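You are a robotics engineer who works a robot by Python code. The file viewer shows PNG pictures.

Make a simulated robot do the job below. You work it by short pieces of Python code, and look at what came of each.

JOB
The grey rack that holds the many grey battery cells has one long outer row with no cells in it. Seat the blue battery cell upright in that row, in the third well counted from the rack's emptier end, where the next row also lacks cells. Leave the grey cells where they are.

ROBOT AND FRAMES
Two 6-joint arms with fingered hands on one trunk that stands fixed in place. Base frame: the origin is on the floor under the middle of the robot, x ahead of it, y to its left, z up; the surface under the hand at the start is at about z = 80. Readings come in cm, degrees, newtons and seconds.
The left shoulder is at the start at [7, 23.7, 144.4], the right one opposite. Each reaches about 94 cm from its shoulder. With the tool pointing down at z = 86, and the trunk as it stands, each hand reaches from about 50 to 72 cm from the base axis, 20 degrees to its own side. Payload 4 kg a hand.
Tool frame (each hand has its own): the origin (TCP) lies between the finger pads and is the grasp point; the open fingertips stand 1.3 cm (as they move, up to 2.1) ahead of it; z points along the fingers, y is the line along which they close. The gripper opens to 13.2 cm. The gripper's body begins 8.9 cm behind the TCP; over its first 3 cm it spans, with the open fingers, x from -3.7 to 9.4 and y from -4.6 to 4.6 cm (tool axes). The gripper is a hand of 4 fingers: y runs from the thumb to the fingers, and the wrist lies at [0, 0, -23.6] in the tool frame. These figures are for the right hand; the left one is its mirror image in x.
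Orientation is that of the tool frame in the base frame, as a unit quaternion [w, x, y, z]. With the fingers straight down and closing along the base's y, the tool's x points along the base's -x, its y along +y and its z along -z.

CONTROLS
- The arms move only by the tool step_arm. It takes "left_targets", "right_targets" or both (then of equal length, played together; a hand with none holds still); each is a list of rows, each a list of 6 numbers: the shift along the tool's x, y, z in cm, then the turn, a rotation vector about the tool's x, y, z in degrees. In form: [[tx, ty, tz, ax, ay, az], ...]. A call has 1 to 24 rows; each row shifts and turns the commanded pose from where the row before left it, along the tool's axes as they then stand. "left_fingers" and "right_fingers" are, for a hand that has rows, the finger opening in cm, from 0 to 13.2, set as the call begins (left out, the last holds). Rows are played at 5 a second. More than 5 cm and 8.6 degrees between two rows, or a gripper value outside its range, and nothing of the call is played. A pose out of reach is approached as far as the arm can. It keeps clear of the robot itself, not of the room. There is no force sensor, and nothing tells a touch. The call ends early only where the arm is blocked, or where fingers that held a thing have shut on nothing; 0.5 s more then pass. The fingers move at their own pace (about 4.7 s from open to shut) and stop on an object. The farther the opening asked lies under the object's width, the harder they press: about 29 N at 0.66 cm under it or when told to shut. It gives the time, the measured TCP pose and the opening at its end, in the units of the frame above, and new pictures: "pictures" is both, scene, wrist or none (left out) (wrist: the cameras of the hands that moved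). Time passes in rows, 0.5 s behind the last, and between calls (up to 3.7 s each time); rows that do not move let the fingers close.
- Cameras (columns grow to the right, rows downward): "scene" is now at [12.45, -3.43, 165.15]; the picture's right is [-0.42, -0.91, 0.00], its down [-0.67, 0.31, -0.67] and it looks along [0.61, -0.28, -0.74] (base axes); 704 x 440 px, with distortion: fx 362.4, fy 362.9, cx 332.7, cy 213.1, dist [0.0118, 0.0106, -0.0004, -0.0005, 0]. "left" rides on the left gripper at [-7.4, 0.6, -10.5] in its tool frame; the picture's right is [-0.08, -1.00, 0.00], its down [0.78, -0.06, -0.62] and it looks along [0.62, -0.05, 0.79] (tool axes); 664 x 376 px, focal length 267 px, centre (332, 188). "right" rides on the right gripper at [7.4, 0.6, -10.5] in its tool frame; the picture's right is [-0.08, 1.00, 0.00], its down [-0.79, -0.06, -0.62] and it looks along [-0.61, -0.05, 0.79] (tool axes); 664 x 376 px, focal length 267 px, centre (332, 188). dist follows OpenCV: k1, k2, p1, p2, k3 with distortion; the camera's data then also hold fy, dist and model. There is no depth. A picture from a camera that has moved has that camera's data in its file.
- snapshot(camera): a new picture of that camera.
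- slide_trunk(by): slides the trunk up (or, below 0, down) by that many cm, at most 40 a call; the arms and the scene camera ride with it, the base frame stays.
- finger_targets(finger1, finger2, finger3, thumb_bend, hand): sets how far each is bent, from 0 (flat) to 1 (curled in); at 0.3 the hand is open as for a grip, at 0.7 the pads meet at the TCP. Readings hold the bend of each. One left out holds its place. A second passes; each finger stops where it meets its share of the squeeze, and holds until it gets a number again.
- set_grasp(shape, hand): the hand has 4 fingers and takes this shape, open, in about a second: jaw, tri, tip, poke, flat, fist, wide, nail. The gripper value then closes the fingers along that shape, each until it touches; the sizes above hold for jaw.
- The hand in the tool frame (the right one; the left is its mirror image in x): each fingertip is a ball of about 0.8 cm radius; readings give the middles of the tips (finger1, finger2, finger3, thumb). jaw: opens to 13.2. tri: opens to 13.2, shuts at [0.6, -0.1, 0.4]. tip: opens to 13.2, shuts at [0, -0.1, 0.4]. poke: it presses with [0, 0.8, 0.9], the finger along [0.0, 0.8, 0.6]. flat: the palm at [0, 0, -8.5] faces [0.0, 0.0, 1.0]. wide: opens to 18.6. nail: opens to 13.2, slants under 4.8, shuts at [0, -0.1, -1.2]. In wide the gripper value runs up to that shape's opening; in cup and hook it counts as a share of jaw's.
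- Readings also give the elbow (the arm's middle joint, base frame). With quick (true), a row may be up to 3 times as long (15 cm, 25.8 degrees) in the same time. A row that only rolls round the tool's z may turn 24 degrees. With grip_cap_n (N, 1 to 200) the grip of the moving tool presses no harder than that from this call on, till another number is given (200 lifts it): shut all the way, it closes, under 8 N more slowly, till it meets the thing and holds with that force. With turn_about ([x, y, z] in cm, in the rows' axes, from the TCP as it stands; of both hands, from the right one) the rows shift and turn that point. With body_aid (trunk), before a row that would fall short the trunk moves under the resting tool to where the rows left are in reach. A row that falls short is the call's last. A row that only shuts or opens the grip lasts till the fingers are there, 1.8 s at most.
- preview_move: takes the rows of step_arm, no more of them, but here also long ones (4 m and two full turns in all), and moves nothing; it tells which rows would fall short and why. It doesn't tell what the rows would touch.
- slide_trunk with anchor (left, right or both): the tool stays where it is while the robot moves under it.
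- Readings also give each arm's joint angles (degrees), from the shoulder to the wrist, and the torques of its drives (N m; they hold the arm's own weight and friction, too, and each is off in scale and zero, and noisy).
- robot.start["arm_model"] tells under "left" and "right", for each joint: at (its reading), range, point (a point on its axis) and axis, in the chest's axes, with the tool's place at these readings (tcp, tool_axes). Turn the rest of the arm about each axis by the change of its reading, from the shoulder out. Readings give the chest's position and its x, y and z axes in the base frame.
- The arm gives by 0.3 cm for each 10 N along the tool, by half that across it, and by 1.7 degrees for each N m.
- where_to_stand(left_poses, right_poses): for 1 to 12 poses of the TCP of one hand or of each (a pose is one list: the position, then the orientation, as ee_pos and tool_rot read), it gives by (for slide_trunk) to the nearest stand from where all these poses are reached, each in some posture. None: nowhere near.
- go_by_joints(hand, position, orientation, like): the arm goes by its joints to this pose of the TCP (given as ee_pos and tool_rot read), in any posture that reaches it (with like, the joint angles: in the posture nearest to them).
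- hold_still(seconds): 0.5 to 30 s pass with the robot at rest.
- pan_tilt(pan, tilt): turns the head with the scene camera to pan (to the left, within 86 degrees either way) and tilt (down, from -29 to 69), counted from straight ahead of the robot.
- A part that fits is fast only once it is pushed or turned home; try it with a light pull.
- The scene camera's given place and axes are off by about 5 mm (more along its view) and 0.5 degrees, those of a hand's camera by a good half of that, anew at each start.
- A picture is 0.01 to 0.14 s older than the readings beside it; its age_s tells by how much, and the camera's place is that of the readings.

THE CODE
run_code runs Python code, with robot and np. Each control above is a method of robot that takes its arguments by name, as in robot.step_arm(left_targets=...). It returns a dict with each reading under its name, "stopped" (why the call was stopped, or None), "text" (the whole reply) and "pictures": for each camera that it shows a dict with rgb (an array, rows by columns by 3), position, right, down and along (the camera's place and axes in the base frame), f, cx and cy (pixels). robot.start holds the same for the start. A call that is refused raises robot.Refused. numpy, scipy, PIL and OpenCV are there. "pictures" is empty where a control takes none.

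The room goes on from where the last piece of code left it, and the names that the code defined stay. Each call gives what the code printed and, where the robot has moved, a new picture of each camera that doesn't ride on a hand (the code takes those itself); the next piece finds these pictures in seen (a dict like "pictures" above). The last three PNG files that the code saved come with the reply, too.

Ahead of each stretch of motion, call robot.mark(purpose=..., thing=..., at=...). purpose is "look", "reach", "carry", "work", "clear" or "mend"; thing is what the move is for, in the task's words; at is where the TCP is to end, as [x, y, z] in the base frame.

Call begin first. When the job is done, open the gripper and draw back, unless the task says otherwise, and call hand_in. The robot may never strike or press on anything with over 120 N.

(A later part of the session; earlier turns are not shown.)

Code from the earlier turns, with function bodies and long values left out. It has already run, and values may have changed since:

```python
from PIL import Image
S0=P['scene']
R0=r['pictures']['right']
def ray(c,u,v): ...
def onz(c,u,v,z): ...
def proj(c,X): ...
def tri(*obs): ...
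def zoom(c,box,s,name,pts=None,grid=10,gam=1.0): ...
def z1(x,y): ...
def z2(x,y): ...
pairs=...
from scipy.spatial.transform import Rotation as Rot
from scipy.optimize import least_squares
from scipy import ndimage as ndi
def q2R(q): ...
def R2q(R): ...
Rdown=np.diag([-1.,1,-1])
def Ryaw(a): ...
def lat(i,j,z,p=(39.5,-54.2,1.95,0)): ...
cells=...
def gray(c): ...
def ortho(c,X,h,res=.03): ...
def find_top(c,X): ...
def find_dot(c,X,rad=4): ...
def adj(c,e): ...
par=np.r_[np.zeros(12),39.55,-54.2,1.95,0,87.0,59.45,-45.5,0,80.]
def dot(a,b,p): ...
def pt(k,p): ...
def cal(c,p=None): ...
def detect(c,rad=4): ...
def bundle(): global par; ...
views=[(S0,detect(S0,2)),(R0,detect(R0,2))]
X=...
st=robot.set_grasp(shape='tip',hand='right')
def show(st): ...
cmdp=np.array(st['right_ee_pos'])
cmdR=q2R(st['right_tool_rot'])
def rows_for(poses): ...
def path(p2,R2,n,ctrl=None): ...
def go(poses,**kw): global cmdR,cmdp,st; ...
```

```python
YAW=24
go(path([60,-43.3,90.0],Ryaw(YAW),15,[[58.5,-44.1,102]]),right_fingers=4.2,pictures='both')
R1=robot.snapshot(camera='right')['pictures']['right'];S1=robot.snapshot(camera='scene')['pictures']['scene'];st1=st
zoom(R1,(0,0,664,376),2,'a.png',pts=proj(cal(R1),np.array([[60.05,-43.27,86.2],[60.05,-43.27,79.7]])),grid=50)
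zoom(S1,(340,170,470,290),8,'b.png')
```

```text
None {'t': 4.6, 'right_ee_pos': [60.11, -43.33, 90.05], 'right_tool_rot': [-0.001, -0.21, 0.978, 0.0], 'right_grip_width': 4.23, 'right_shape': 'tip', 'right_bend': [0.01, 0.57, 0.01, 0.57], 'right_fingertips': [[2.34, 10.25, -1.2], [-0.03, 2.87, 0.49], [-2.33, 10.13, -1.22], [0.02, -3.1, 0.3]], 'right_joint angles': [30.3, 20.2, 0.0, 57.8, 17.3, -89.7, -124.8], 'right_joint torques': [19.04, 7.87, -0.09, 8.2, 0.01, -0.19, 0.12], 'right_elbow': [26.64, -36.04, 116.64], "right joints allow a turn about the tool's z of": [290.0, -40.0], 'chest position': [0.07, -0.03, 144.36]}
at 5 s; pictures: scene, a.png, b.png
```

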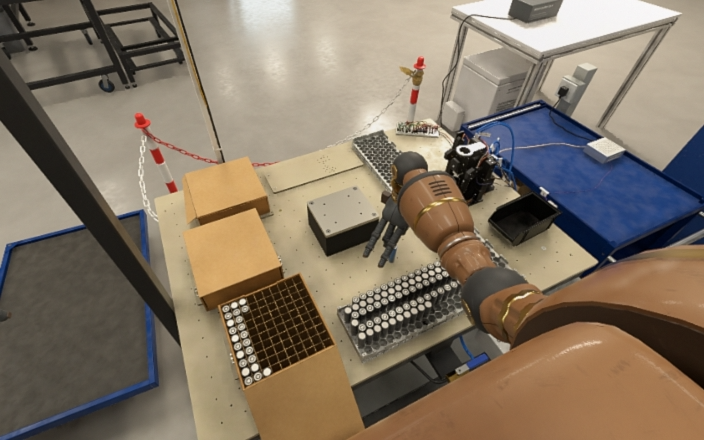

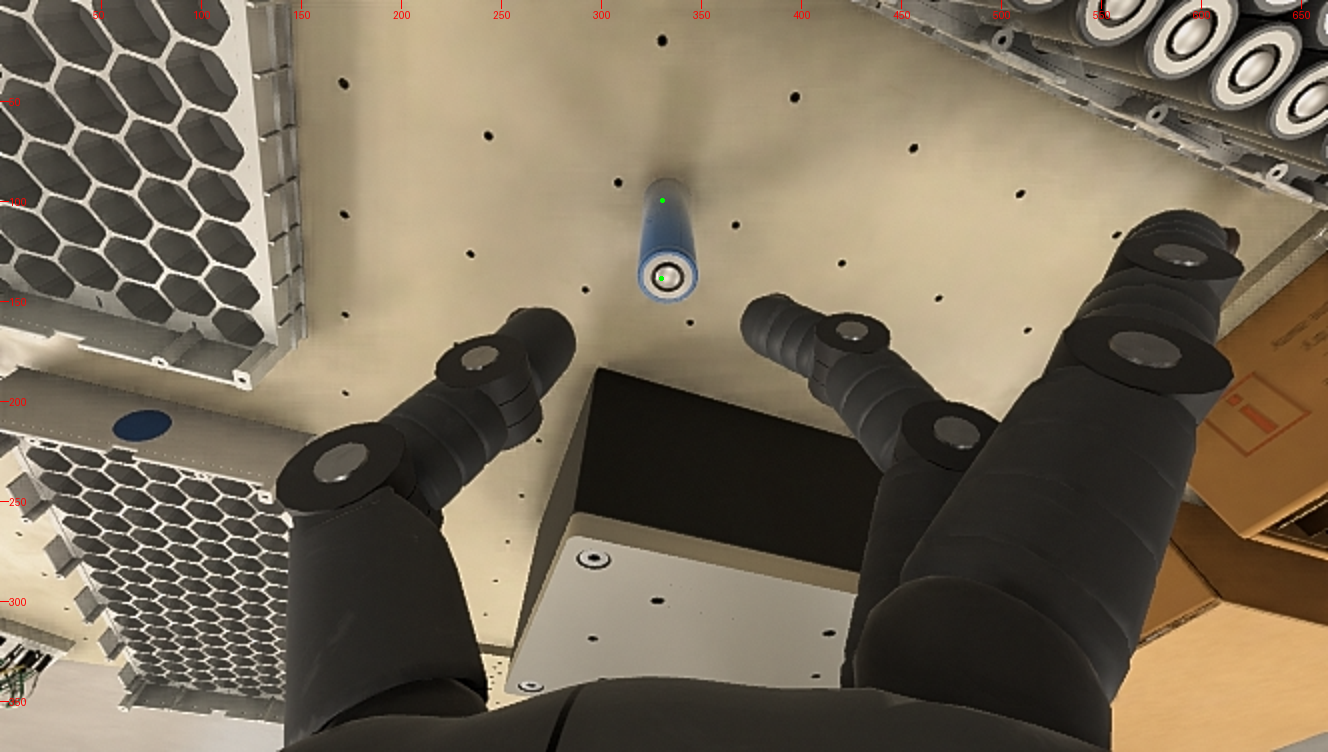

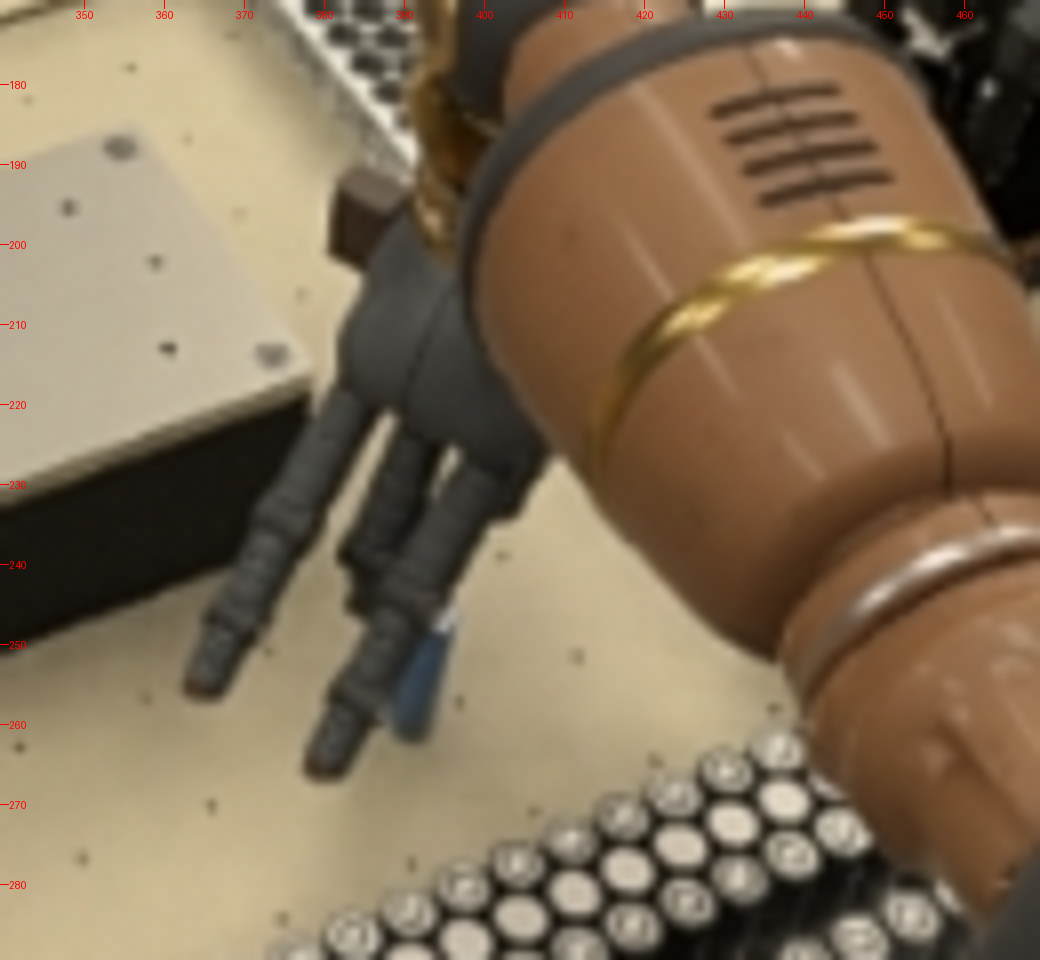

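```python
views.append((R1,detect(R1,6)));bundle()
views[-1]=(R1,detect(R1,3));bundle()
tips=lambda st:np.array(st['right_ee_pos'])+np.array(st['right_fingertips'])@q2R(st['right_tool_rot']).T
def ball(c,X,r):
    d=X-c['position'];L=np.linalg.norm(d);d/=L;a=np.cross(d,[0,1,0.1]);a/=np.linalg.norm(a);b=np.cross(d,a)
    th=np.linspace(0,6.283,40);r2=r*L/np.sqrt(L*L-r*r)
    return proj(c,X+r2*(np.outer(np.cos(th),a)+np.outer(np.sin(th),b)))
T=tips(st1)
zoom(R1,(220,75,450,215),6,'a.png',pts=np.r_[ball(cal(R1),T[1],.8),ball(cal(R1),T[3],.9)],gam=.6)
zoom(R1,(300,80,370,160),12,'b.png')
print('top',tri((cal(S0),393.3,246.1),(cal(R0),414.4,206.8),(cal(R1),333.3,137.5)))
print(R1['position'],q2R(st1['right_tool_rot']).T@(R1['position']-st1['right_ee_pos']),Rdown.T@(R0['position']-robot.start['right_ee_pos']))
```

```text
[ 0.218  0.526  0.163  0.383 -0.183  0.408] [-0.151  0.002 -0.537 -0.378  0.121 -0.134] [ 39.701 -54.319   1.981   0.008  86.856  59.706 -45.313  -0.002  80.025] 
sd [0.084 0.221 0.396 0.041 0.163 0.204 0.236 0.089 0.002 0.005 0.391 0.198
 0.163 0.005 0.392]
91 24 0.10043466975025545 [0.56 0.77 1.48 2.47]
83 22 0.18401366806216538 [0.4  0.42 0.42 0.55]
14 13 0.1472393531941658 [0.17 0.33 0.48 0.6 ]
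[ 0.225  0.516  0.175  0.384 -0.184  0.426] [-0.176  0.006 -0.506 -0.37   0.133 -0.12 ] [ 39.717 -54.337   1.981   0.008  86.834  59.727 -45.324  -0.002  80.007] 
sd [0.074 0.22  0.39  0.036 0.16  0.202 0.233 0.083 0.002 0.004 0.386 0.194
 0.161 0.004 0.387]
91 24 0.10241350106754481 [0.56 0.76 1.47 2.46]
83 22 0.19234016788810296 [0.41 0.41 0.42 0.54]
19 18 0.12955378224370473 [0.25 0.37 0.38 0.72]
top (array([ 59.76, -43.32,  86.37]), [np.float64(0.05517885983065928), np.float64(0.029957824328955353), np.float64(0.029874393898126385)])
[ 52.8  -45.77 100.55] [  7.69   0.78 -10.48] [  7.59   0.62 -10.45]
at 5 s; pictures: a.png, b.png
```

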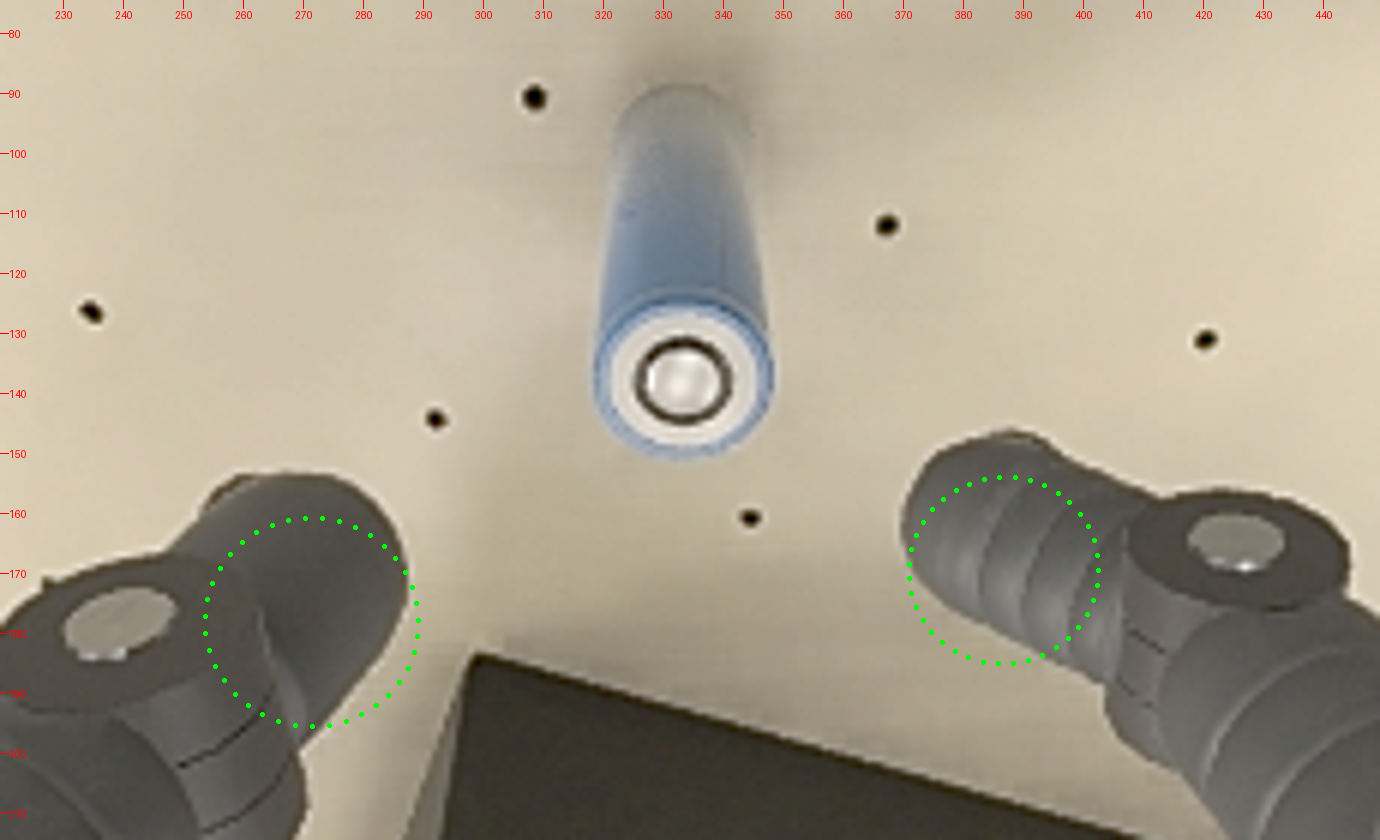

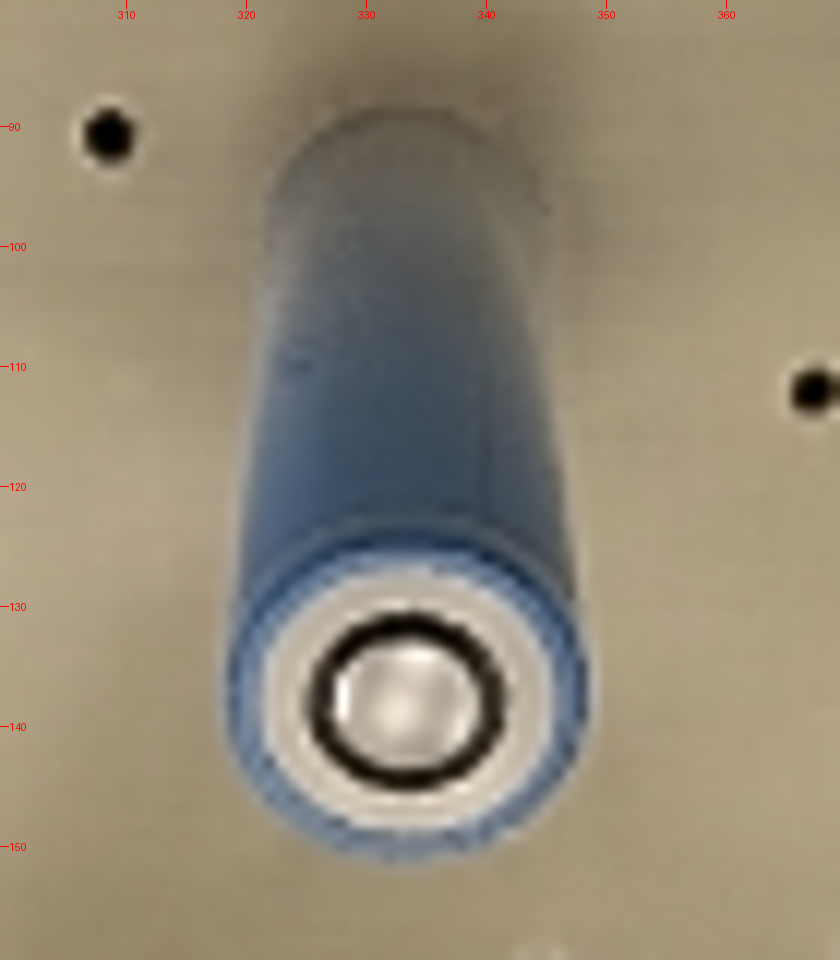

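```python
T0=tips(robot.start)
zoom(R0,(430,80,550,220),8,'a.png',pts=np.concatenate([ball(cal(R0),T0[i],.8) for i in range(3)]),gam=.5)
zoom(R0,(130,140,220,220),10,'b.png',pts=ball(cal(R0),T0[3],.9),gam=.5)
zoom(R1,(540,90,640,170),10,'c.png',pts=ball(cal(R1),T[0],.8),gam=.5)
```

```text
at 5 s; pictures: a.png, b.png, c.png
```

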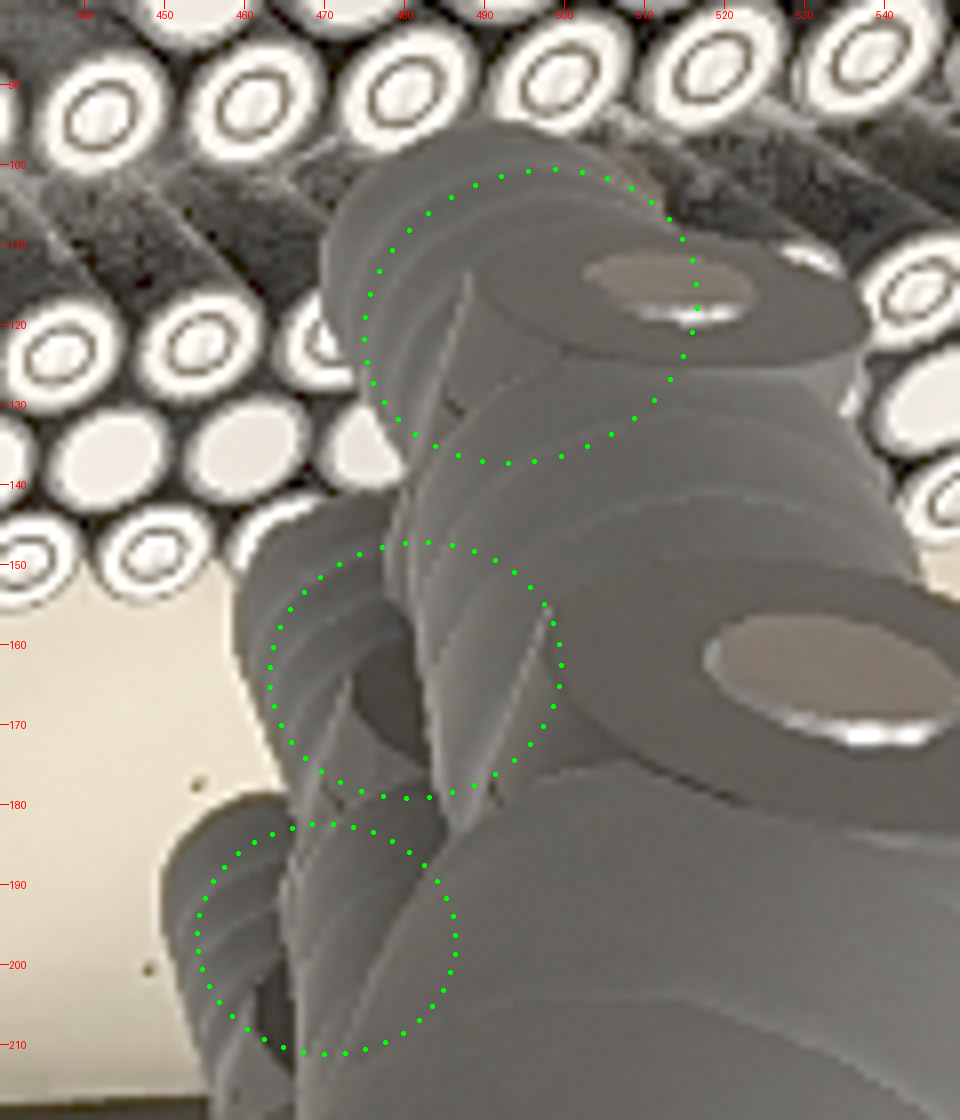

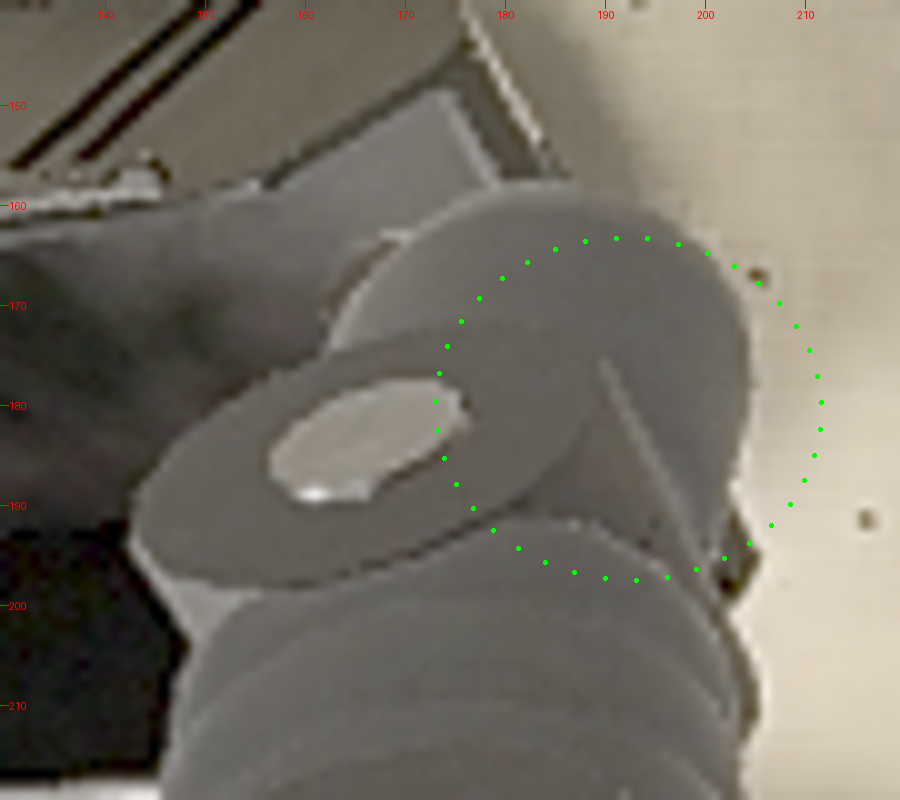

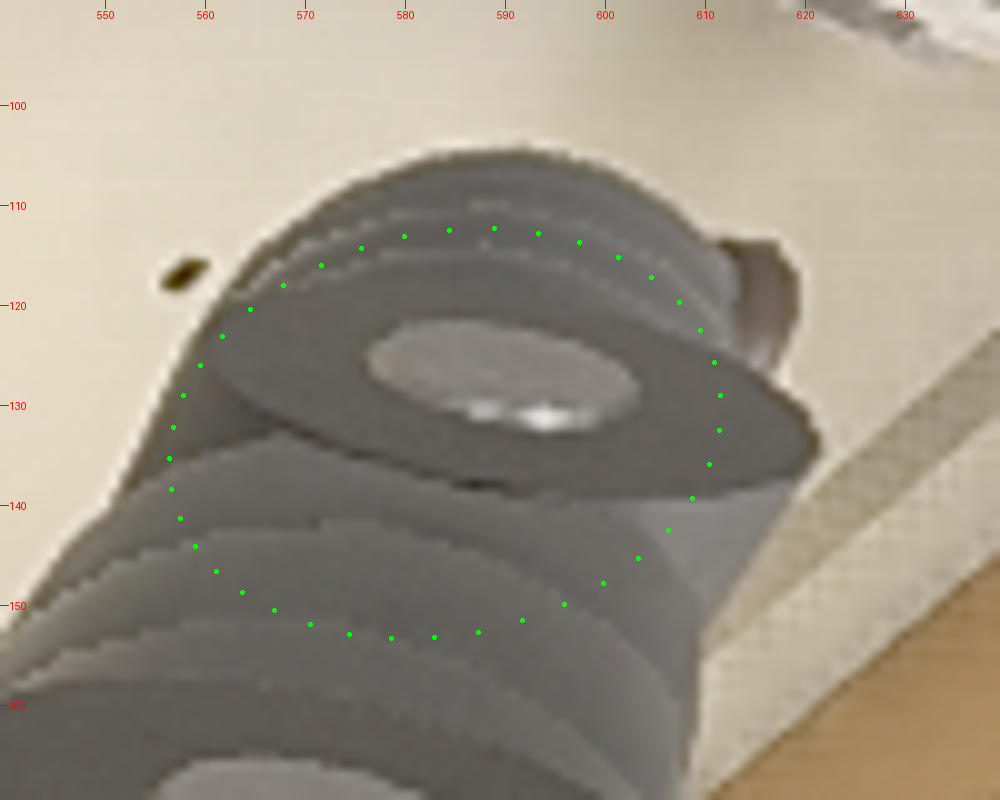

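```python
def cz(box,s,L): return [(box[0]+x/s-.5,box[1]+y/s-.5) for x,y in L]
F0=np.array([[2.3,7.42,.5],[0,7.42,.5],[-2.3,7.42,.5],[0,-7.55,.4]]);F1=np.array([[2.3,10.2,-1.2],[0,2.87,.49],[0,0,0],[0,-3.1,.35]])
sil=[(F0[0],0,cz((430,80),8,[(322,265),(335,210),(370,170),(420,135),(480,122),(540,130),(590,148)])),
(F0[1],0,cz((430,80),8,[(233,600),(245,550),(280,515),(330,496),(375,490)])),
(F0[2],0,cz((430,80),8,[(160,890),(175,840),(210,808),(260,792)])),
(F0[3],1,cz((130,140),10,[(750,370),(735,290),(690,235),(620,198),(550,190),(470,205),(410,238)])),
(F1[0],0,cz((540,90),10,[(300,220),(400,167),(500,147),(600,163),(690,218)])),
(F1[1],0,cz((220,75),6,[(901,530),(910,485),(940,450),(980,436),(920,585)])),
(F1[3],1,cz((220,75),6,[(409,575),(398,530),(370,495),(330,476),(290,473),(398,625)]))]
def intool(c,R): return {k:R.T@c[k] for k in('right','down','along')}
with np.printoptions(precision=4): print(intool(R0,Rdown),intool(R1,q2R(st1['right_tool_rot'])))
CT0=dict(intool(R0,Rdown),position=np.array([7.4,.6,-10.5]),f=267.,cx=332.,cy=188.)
def f(p):
    c=adj(CT0,p[:6]);r=[]
    for X,k,L in sil:
        for u,v in L:
            o,d=ray(c,u,v);r.append((np.linalg.norm(np.cross(X-o,d))-p[6+k])/.03)
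    return np.r_[r,(p[3:6]-par[9:12])/[.08,.2,.25],p[:3]/.4]
s=least_squares(f,np.r_[np.zeros(6),.8,.9]);print(s.x,np.sqrt(np.diag(np.linalg.inv(s.jac.T@s.jac))),s.fun*.03)
CT=adj(CT0,s.x[:6]);print(CT)
def M_(c): return np.stack([c['right'],c['down'],c['along']],1)
def pnp(c,o):
    c0=cal(c);X=np.array([pt(k,par) for k in o]);U=np.array(list(o.values()))
    s=least_squares(lambda e:np.r_[((proj(adj(c0,e),X)-U)/.2).ravel(),e[:3]/.15,e[3:]/.2],np.zeros(6),loss='soft_l1')
    print('pnp',s.x,len(o),np.median(abs(s.fun[:-6]))*.2);return adj(c0,s.x)
def toolpose(c):
    R=M_(c)@M_(CT).T;return c['position']-R@CT['position'],R
c0=pnp(R0,views[1][1]);c1=pnp(R1,views[2][1])
for c in(c0,c1):
    p,R=toolpose(c);print(p,Rot.from_matrix(R@Rdown.T).as_euler('zyx',degrees=True))
B=onz(c1,333.2,137.4,par[20]+6.45);print(B,onz(c1,333.1,99.7,par[20]),R.T@(B-p))
print(onz(c1,318.3,137,86.45)-onz(c1,348.3,137,86.45),onz(c1,333,88.3,par[20])-B)
```

```text
{'right': array([-0.0762,  0.9971,  0.0005]), 'down': array([-0.785 , -0.0597, -0.6167]), 'along': array([-0.6148, -0.0474,  0.7873])} {'right': array([-0.0787,  0.9969, -0.0012]), 'down': array([-0.784 , -0.0628, -0.6175]), 'along': array([-0.6157, -0.0476,  0.7866])}
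[ 0.06  0.1  -0.53 -0.39  0.25 -0.1   0.81  0.92] [0.05 0.02 0.02 0.08 0.16 0.11 0.02 0.02] [-0.01  0.03  0.02  0.03 -0.01 -0.04 -0.03  0.    0.06  0.06  0.02 -0.
 -0.    0.02  0.   -0.03 -0.03 -0.01 -0.   -0.01 -0.02 -0.02  0.   -0.1
 -0.04  0.01  0.03  0.04 -0.02 -0.    0.01 -0.01 -0.03  0.02  0.03  0.04
  0.01 -0.01 -0.   -0.01  0.02  0.    0.    0.01 -0.04]
{'right': array([-0.07,  1.  , -0.  ]), 'down': array([-0.78, -0.06, -0.62]), 'along': array([-0.62, -0.04,  0.78]), 'position': array([  7.64,   0.68, -10.98]), 'f': 267.0, 'cx': 332.0, 'cy': 188.0}
pnp [ 0.01 -0.   -0.01 -0.01 -0.02  0.  ] 83 0.10923024523592062
pnp [ 0.01  0.02  0.01  0.05 -0.01 -0.05] 19 0.06175623061881197
[ 39.97 -54.15 104.42] [-0.08  0.02 -0.12]
[ 59.82 -43.54  89.95] [24.07  0.11 -0.07]
[ 59.68 -43.35  86.46] [ 59.73 -43.31  80.01] [0.04 0.23 3.49]
[ 0.61 -1.7   0.  ] [-0.79 -0.27 -6.45]
at 5 s; pictures: none, as the robot has not moved
```

```python
tgt=cmdp+cmdR@np.array([0.02,0.30,4.05])
go(path(tgt,cmdR,5,[cmdp+cmdR@np.array([0.02,0.30,2.0])]))
R2=robot.snapshot(camera='right')['pictures']['right'];st2=st
o=detect(R2,6);views.append((R2,o));c2=pnp(R2,o);p,R=toolpose(c2);print(p,Rot.from_matrix(R@Rdown.T).as_euler('zyx',degrees=True),R.T@(B-p))
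zoom(R2,(230,90,440,240),6,'a.png',pts=proj(c2,B),gam=.7)
```

```text
None {'t': 6.0, 'right_ee_pos': [59.87, -42.89, 85.79], 'right_tool_rot': [-0.001, -0.21, 0.978, 0.0], 'right_grip_width': 4.23, 'right_shape': 'tip', 'right_bend': [0.01, 0.57, 0.01, 0.57], 'right_fingertips': [[2.34, 10.25, -1.2], [-0.03, 2.87, 0.49], [-2.33, 10.13, -1.22], [0.02, -3.1, 0.3]], 'right_joint angles': [31.4, 18.6, 0.0, 49.4, 15.9, -82.4, -126.3], 'right_joint torques': [19.8, 6.39, -0.07, 7.56, 0.0, -0.03, 0.05], 'right_elbow': [27.45, -34.93, 117.06], "right joints allow a turn about the tool's z of": [290.0, -40.0], 'chest position': [0.04, -0.03, 144.36]}
pnp [-0.09 -0.01  0.02  0.05  0.01  0.02] 9 0.021132341752721828
[ 59.67 -43.27  85.86] [24.    0.04 -0.15] [ 0.02 -0.08 -0.6 ]
at 6 s; pictures: scene, a.png
```

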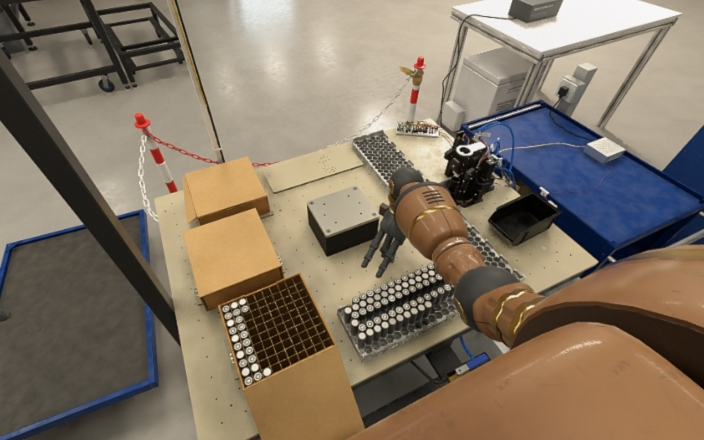

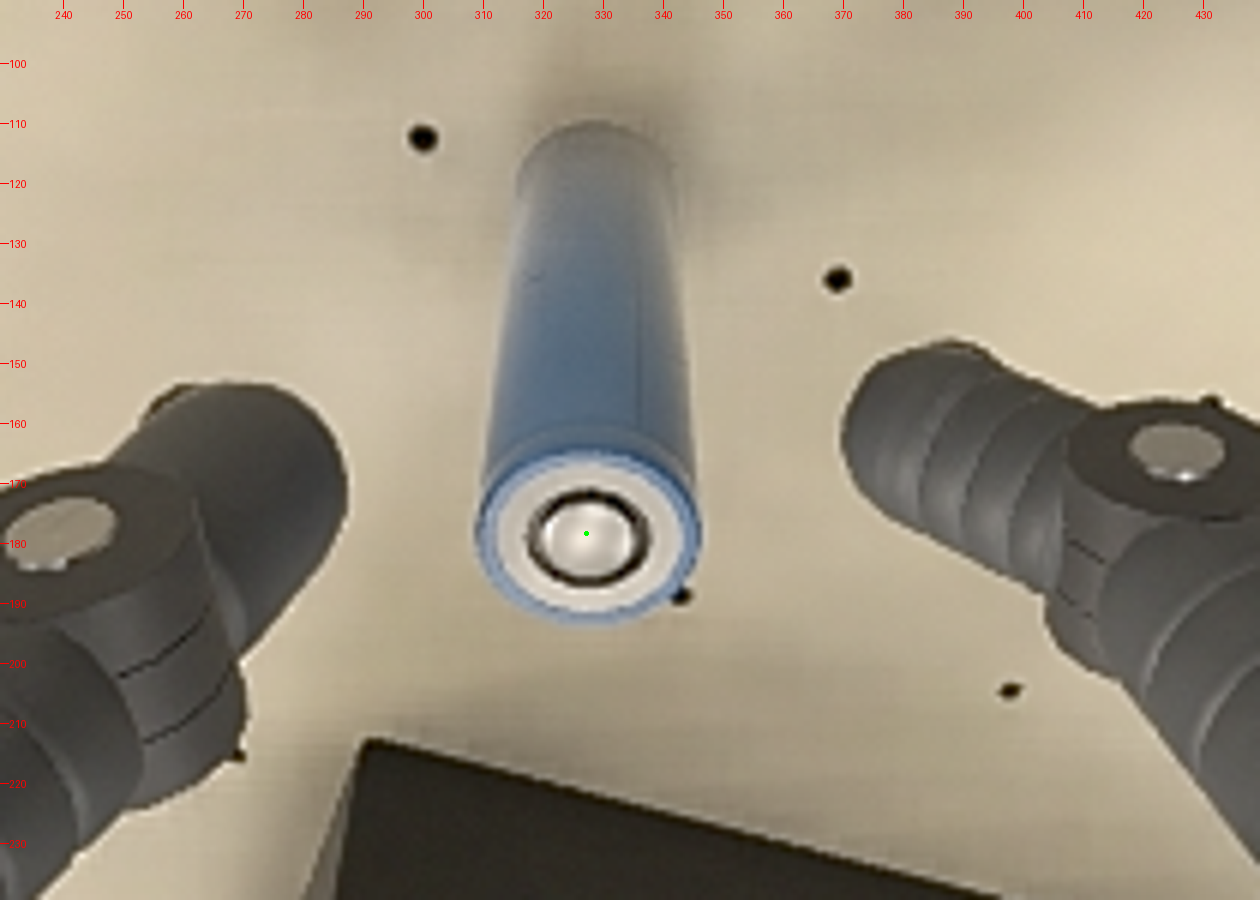

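```python
go([(cmdp,cmdR)],right_fingers=0,grip_cap_n=7.5)
R3=robot.snapshot(camera='right')['pictures']['right'];st3=st
print(st['text'][:300])
zoom(R3,(230,90,440,240),6,'a.png',pts=proj(c2,B),gam=.7)
```

```text
None {'t': 7.9, 'right_ee_pos': [59.88, -42.89, 85.79], 'right_tool_rot': [-0.001, -0.209, 0.978, 0.0], 'right_grip_width': 1.42, 'right_shape': 'tip', 'right_bend': [0.09, 0.67, 0.09, 0.65], 'right_fingertips': [[2.33, 9.52, -0.49], [-0.02, 1.39, 0.51], [-2.3, 9.44, -0.54], [0.07, -1.73, 0.33]], 'right_joint angles': [31.4, 18.6, 0.0, 49.4, 15.9, -82.5, -126.3], 'right_joint torques': [20.15, 6.57, 0.29, 8.17, -0.02, -0.07, 0.04], 'right_elbow': [27.45, -34.93, 117.06], "right joints allow a turn about the tool's z of": [290.0, -40.0], 'chest position': [0.06, -0.03, 144.35]}
t: 7.9
left_ee_pos: [66.16, 45.12, 104.45]
left_tool_rot: [-0.001, 0.0, 1.0, 0.0]
left_grip_width: 13.17
left_shape: jaw
left_bend: [0.3, 0.3, 0.3, 0.3]
left_fingertips: [[-2.22, 7.46, 0.5], [0.02, 7.42, 0.5], [2.29, 7.35, 0.46], [0.08, -7.56, 0.37]]
left_joint angles: [46.0, 21.8, 0.0, 55.0, 15.3,
at 8 s; pictures: scene, a.png
```

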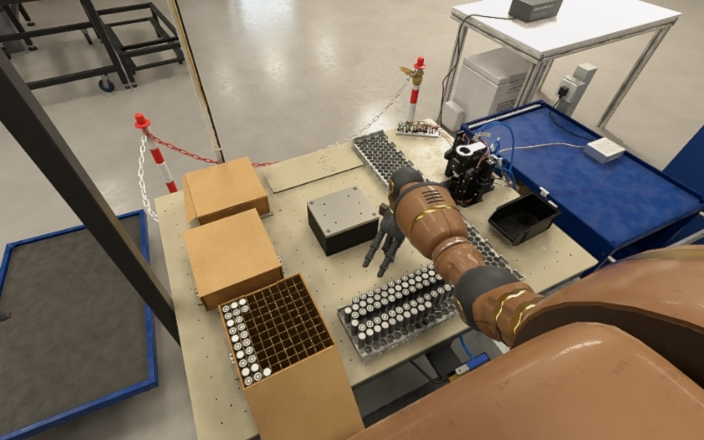

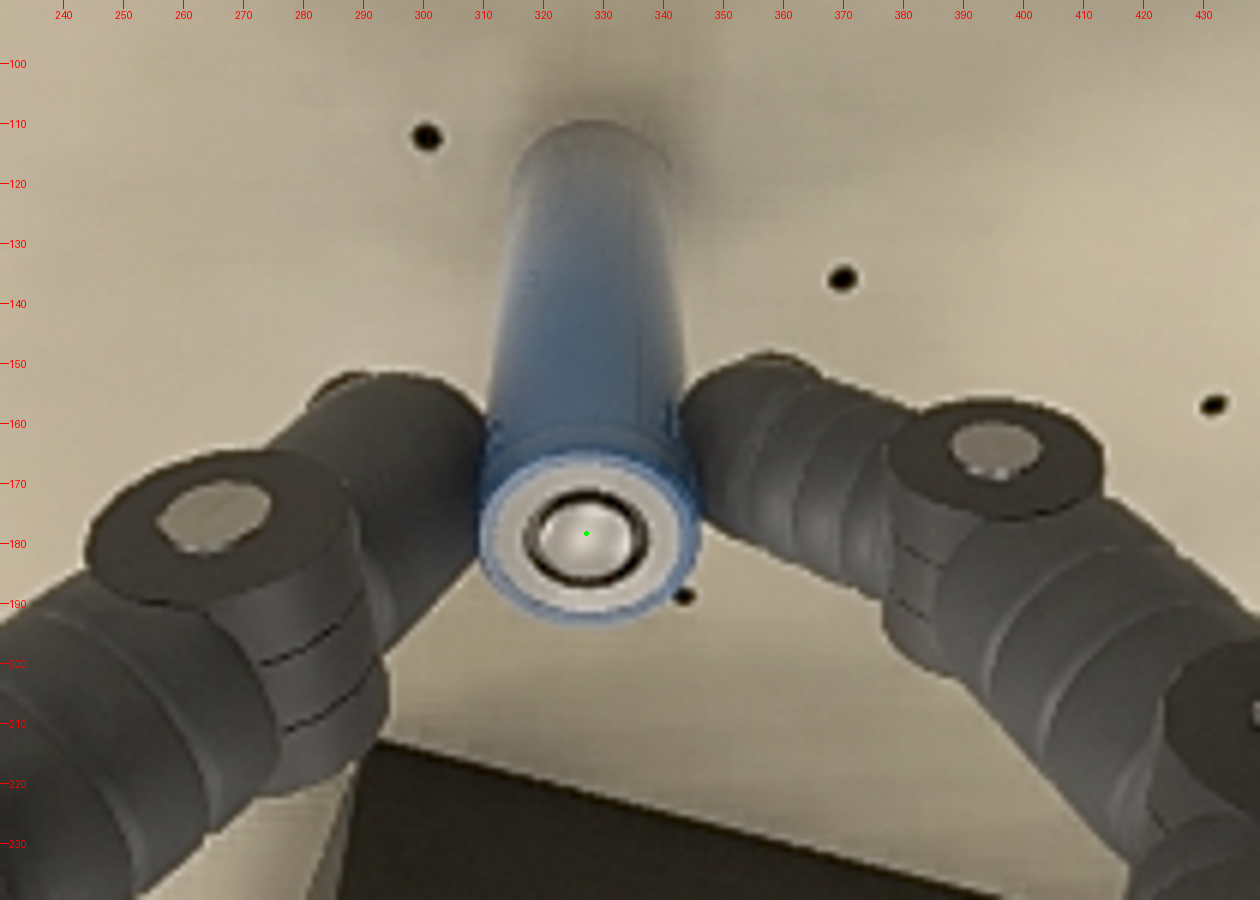

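```python
W=lat(0,2,82.0,par[12:16]);print(W)
YAW=22
cell_t=np.array([0.02,-0.10,5.86])
hover=np.array([W[0],W[1],84.7])-Ryaw(YAW)@cell_t
off=cmdp-p;print(off)
tgt=hover+off
robot.mark(purpose='carry',thing='blue battery cell',at=[float(W[0]),float(W[1]),86.2])
pl=path(tgt,Ryaw(YAW),22,[cmdp+[0,0,9],cmdp+[0,0,15],tgt+[0,0,9],tgt+[0,0,6]])
print(np.array([a for a,b in pl])-off)
pv=robot.preview_move(right_targets=rows_for(pl))['text'];print(pv)
if 'every row' in pv:
    go(pl)
    R4=robot.snapshot(camera='right')['pictures']['right'];S4=robot.snapshot(camera='scene')['pictures']['scene'];st4=st
    zoom(R4,(0,0,664,376),2,'a.png',grid=50)
    zoom(R4,(230,60,440,220),6,'b.png',gam=.7)
    zoom(S4,(410,230,510,330),10,'c.png',gam=.7)
```

```text
[ 39.69 -50.37  82.  ]
[0.19 0.23 0.09]
[[ 59.66 -43.27  86.99]
 [ 59.63 -43.28  88.32]
 [ 59.52 -43.32  89.77]
 [ 59.27 -43.41  91.28]
 [ 58.8  -43.57  92.76]
 [ 58.04 -43.84  94.16]
 [ 56.94 -44.22  95.41]
 [ 55.51 -44.73  96.45]
 [ 53.76 -45.34  97.25]
 [ 51.77 -46.03  97.79]
 [ 49.67 -46.77  98.05]
 [ 47.56 -47.51  98.05]
 [ 45.57 -48.2   97.8 ]
 [ 43.83 -48.82  97.34]
 [ 42.39 -49.32  96.69]
 [ 41.29 -49.7   95.91]
 [ 40.53 -49.97  95.02]
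 [ 40.06 -50.14  94.07]
 [ 39.81 -50.22  93.11]
 [ 39.7  -50.26  92.18]
 [ 39.67 -50.27  91.31]
 [ 39.67 -50.27  90.56]]
every row is in reach
right fingertips at the last pose, as now bent (base frame): [[34.1, -42.1, 91.2], [39.3, -48.7, 90.2], [38.4, -40.3, 91.2], [40.5, -51.6, 90.4]]
None {'t': 13.2, 'right_ee_pos': [39.85, -49.98, 90.73], 'right_tool_rot': [-0.003, -0.192, 0.981, -0.001], 'right_grip_width': 1.42, 'right_shape': 'tip', 'right_bend': [0.15, 0.67, 0.15, 0.65], 'right_fingertips': [[2.34, 8.78, 0.03], [-0.02, 1.39, 0.51], [-2.35, 8.82, 0.02], [0.07, -1.73, 0.33]], 'right_joint angles': [-9.7, 47.6, 0.0, 95.5, 47.0, -84.1, -108.0], 'right_joint torques': [7.74, 14.97, -0.36, 5.9, 0.08, -0.06, 0.02], 'right_elbow': [6.21, -50.43, 119.75], "right joints allow a turn about the tool's z of": [280.0, -60.0], 'chest position': [0.1, -0.04, 144.36]}
at 13 s; pictures: scene, a.png, b.png, c.png
```

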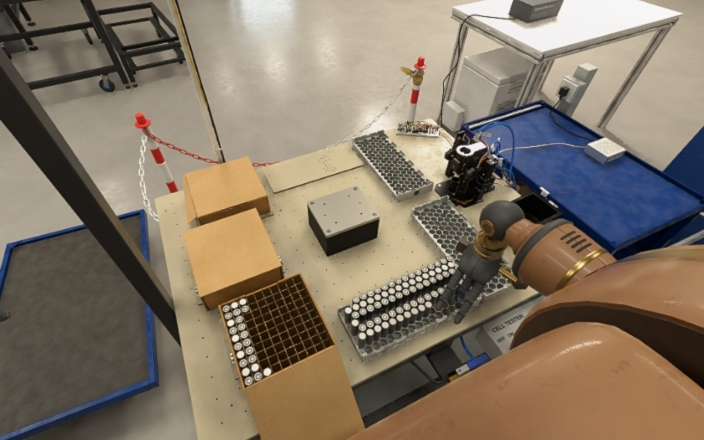

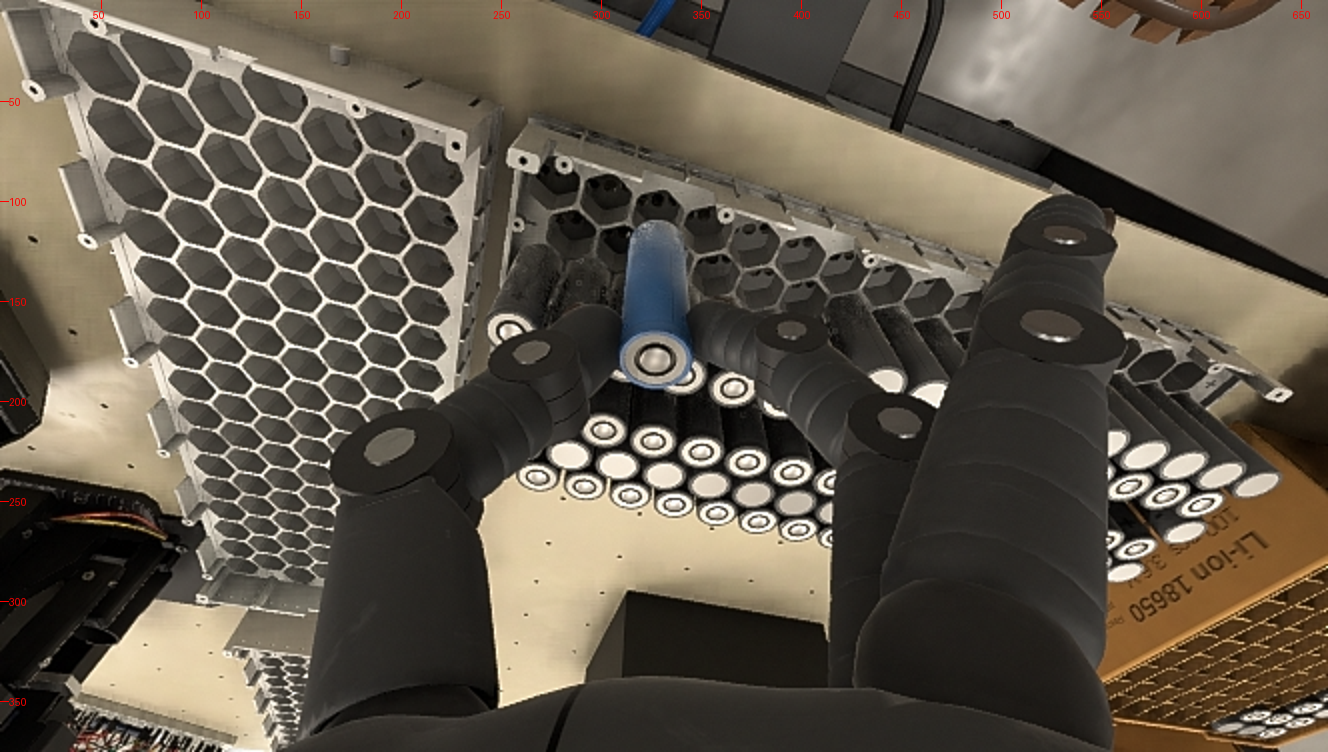

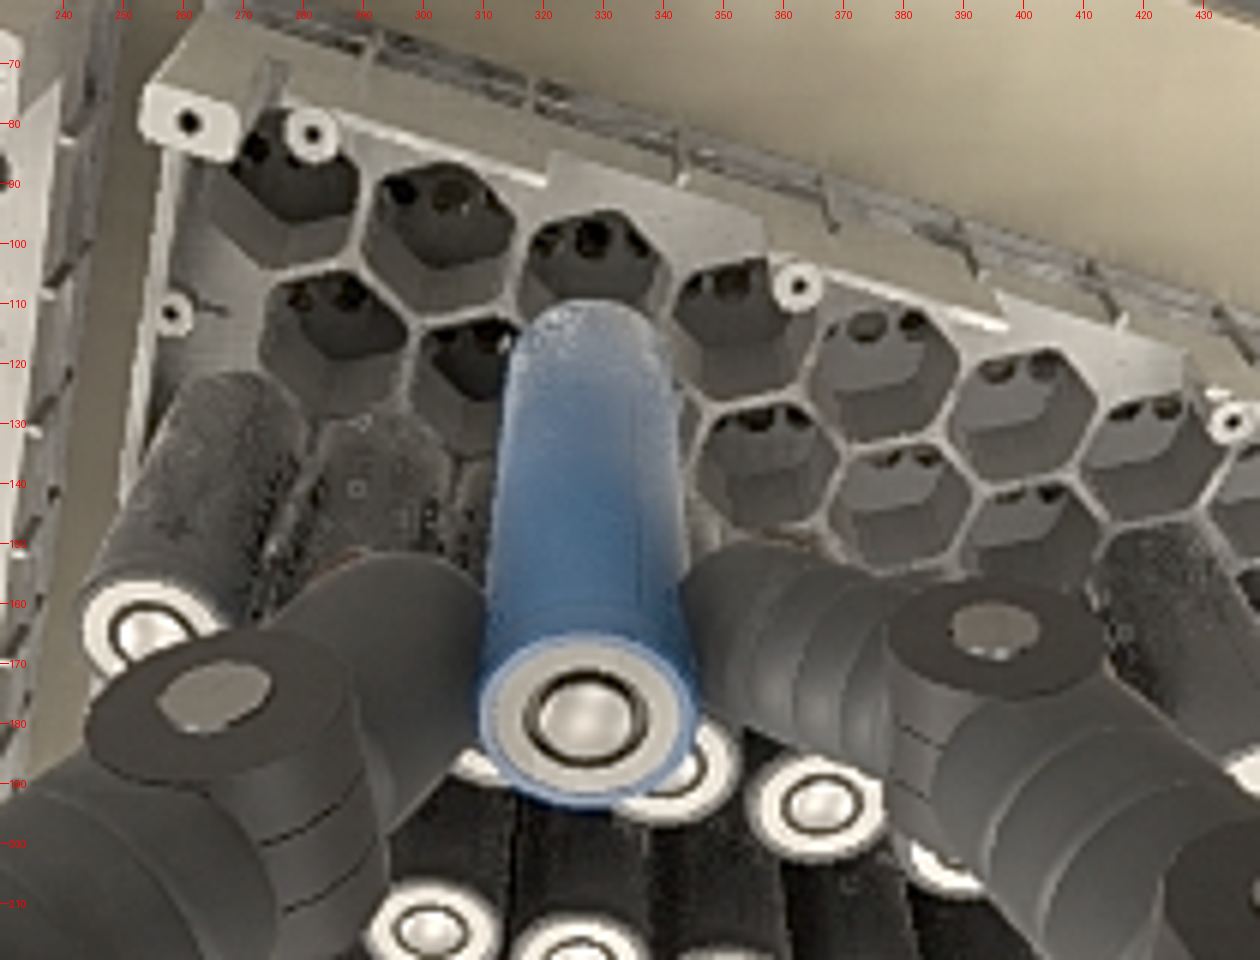

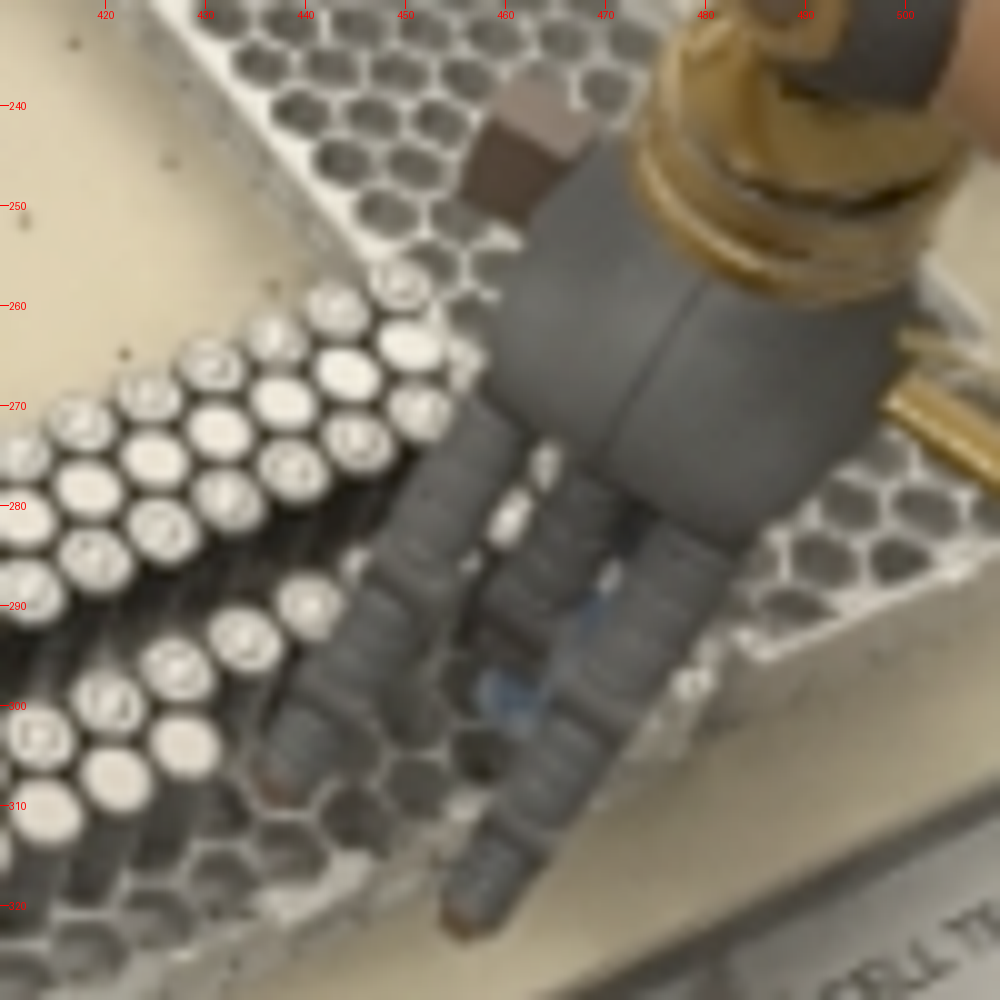

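```python
o=detect(R4,5);c4=pnp(R4,o)
e=np.linalg.norm(proj(c4,np.array([pt(k,par) for k in o]))-np.array(list(o.values())),axis=1);o={k:v for (k,v),x in zip(o.items(),e) if x<1}
c4=pnp(R4,o);p4,Rr4=toolpose(c4);print(p4,Rot.from_matrix(Rr4@Rdown.T).as_euler('zyx',degrees=True))
print('bottom',p4+Rr4@cell_t,'W',W)
def hexpts(wells,z,dx=0,dy=0,n=7):
    out=[];r=par[14]/np.sqrt(3)
    for i,j in wells:
        C=lat(i,j,z,par[12:16])+[dx,dy,0];a=np.arange(7)*np.pi/3+par[15];V=C+r*np.stack([np.cos(a),np.sin(a),0*a],1)
        for k in range(6):
            for t in np.arange(n)/n: out.append(V[k]*(1-t)+V[k+1]*t)
    return np.array(out)
def samp(c,X):
    uv=proj(c,X);return ndi.map_coordinates(ndi.gaussian_filter(gray(c),.6),[uv[:,1],uv[:,0]],order=3)
from scipy.optimize import minimize
wl=[(0,1),(0,2),(0,3),(0,4),(0,5),(0,6),(1,1),(1,3),(1,4)]
X=hexpts(wl,82);m0=X[:,0]>W[0]-.35;uv=proj(c4,X);m4=m0&~((uv[:,0]>311)&(uv[:,0]<345)&(uv[:,1]>108))&(uv[:,1]<146)
def sc(q,cs): return -sum(samp(c,hexpts(wl,q[2],q[0],q[1])[m]).mean() for c,m in cs)
s=minimize(sc,[0,0,82.],args=([(c0,m0),(c4,m4)],),method='Nelder-Mead',options=dict(initial_simplex=np.array([0,0,82.])+np.r_[np.zeros((1,3)),np.eye(3)*.06],xatol=1e-3));print(s.x);hq=s.x
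s=minimize(sc,hq,args=([(c4,m4)],),method='Nelder-Mead',options=dict(initial_simplex=hq+np.r_[np.zeros((1,3)),np.eye(3)*.06],xatol=1e-3));print(s.x)
def circ(C,R,r,n=36):
    th=np.arange(n)*2*np.pi/n;return C+r*(np.outer(np.cos(th),R[:,0])+np.outer(np.sin(th),R[:,1]))
top_t=np.array([.02,-.08,-.6])
zoom(R4,(280,80,390,200),10,'a.png',pts=np.r_[proj(c4,hexpts(wl,hq[2],hq[0],hq[1],3)),proj(CT,circ(cell_t,np.eye(3),.905)),proj(CT,circ(top_t,np.eye(3),.905))],gam=.7)
cs=cal(S4)
zoom(S4,(440,275,485,320),20,'b.png',pts=proj(cs,np.r_[circ(p4+Rr4@cell_t,Rr4,.9),circ(p4+Rr4@top_t,Rr4,.9),hexpts([(0,2),(0,3),(0,4)],hq[2],hq[0],hq[1],2)]),gam=.7)
```

```text
pnp [ 0.04 -0.13 -0.06 -0.09 -0.03 -0.1 ] 36 0.16286386423902854
pnp [ 0.04 -0.13 -0.06 -0.09 -0.03 -0.1 ] 36 0.16286386423902854
[ 39.59 -50.28  90.55] [22.09  0.11 -0.17]
bottom [ 39.6  -50.4   84.69] W [ 39.69 -50.37  82.  ]
[ 0.01 -0.01 81.95]
[ 0.01 -0.01 81.94]
at 13 s; pictures: a.png, b.png
```

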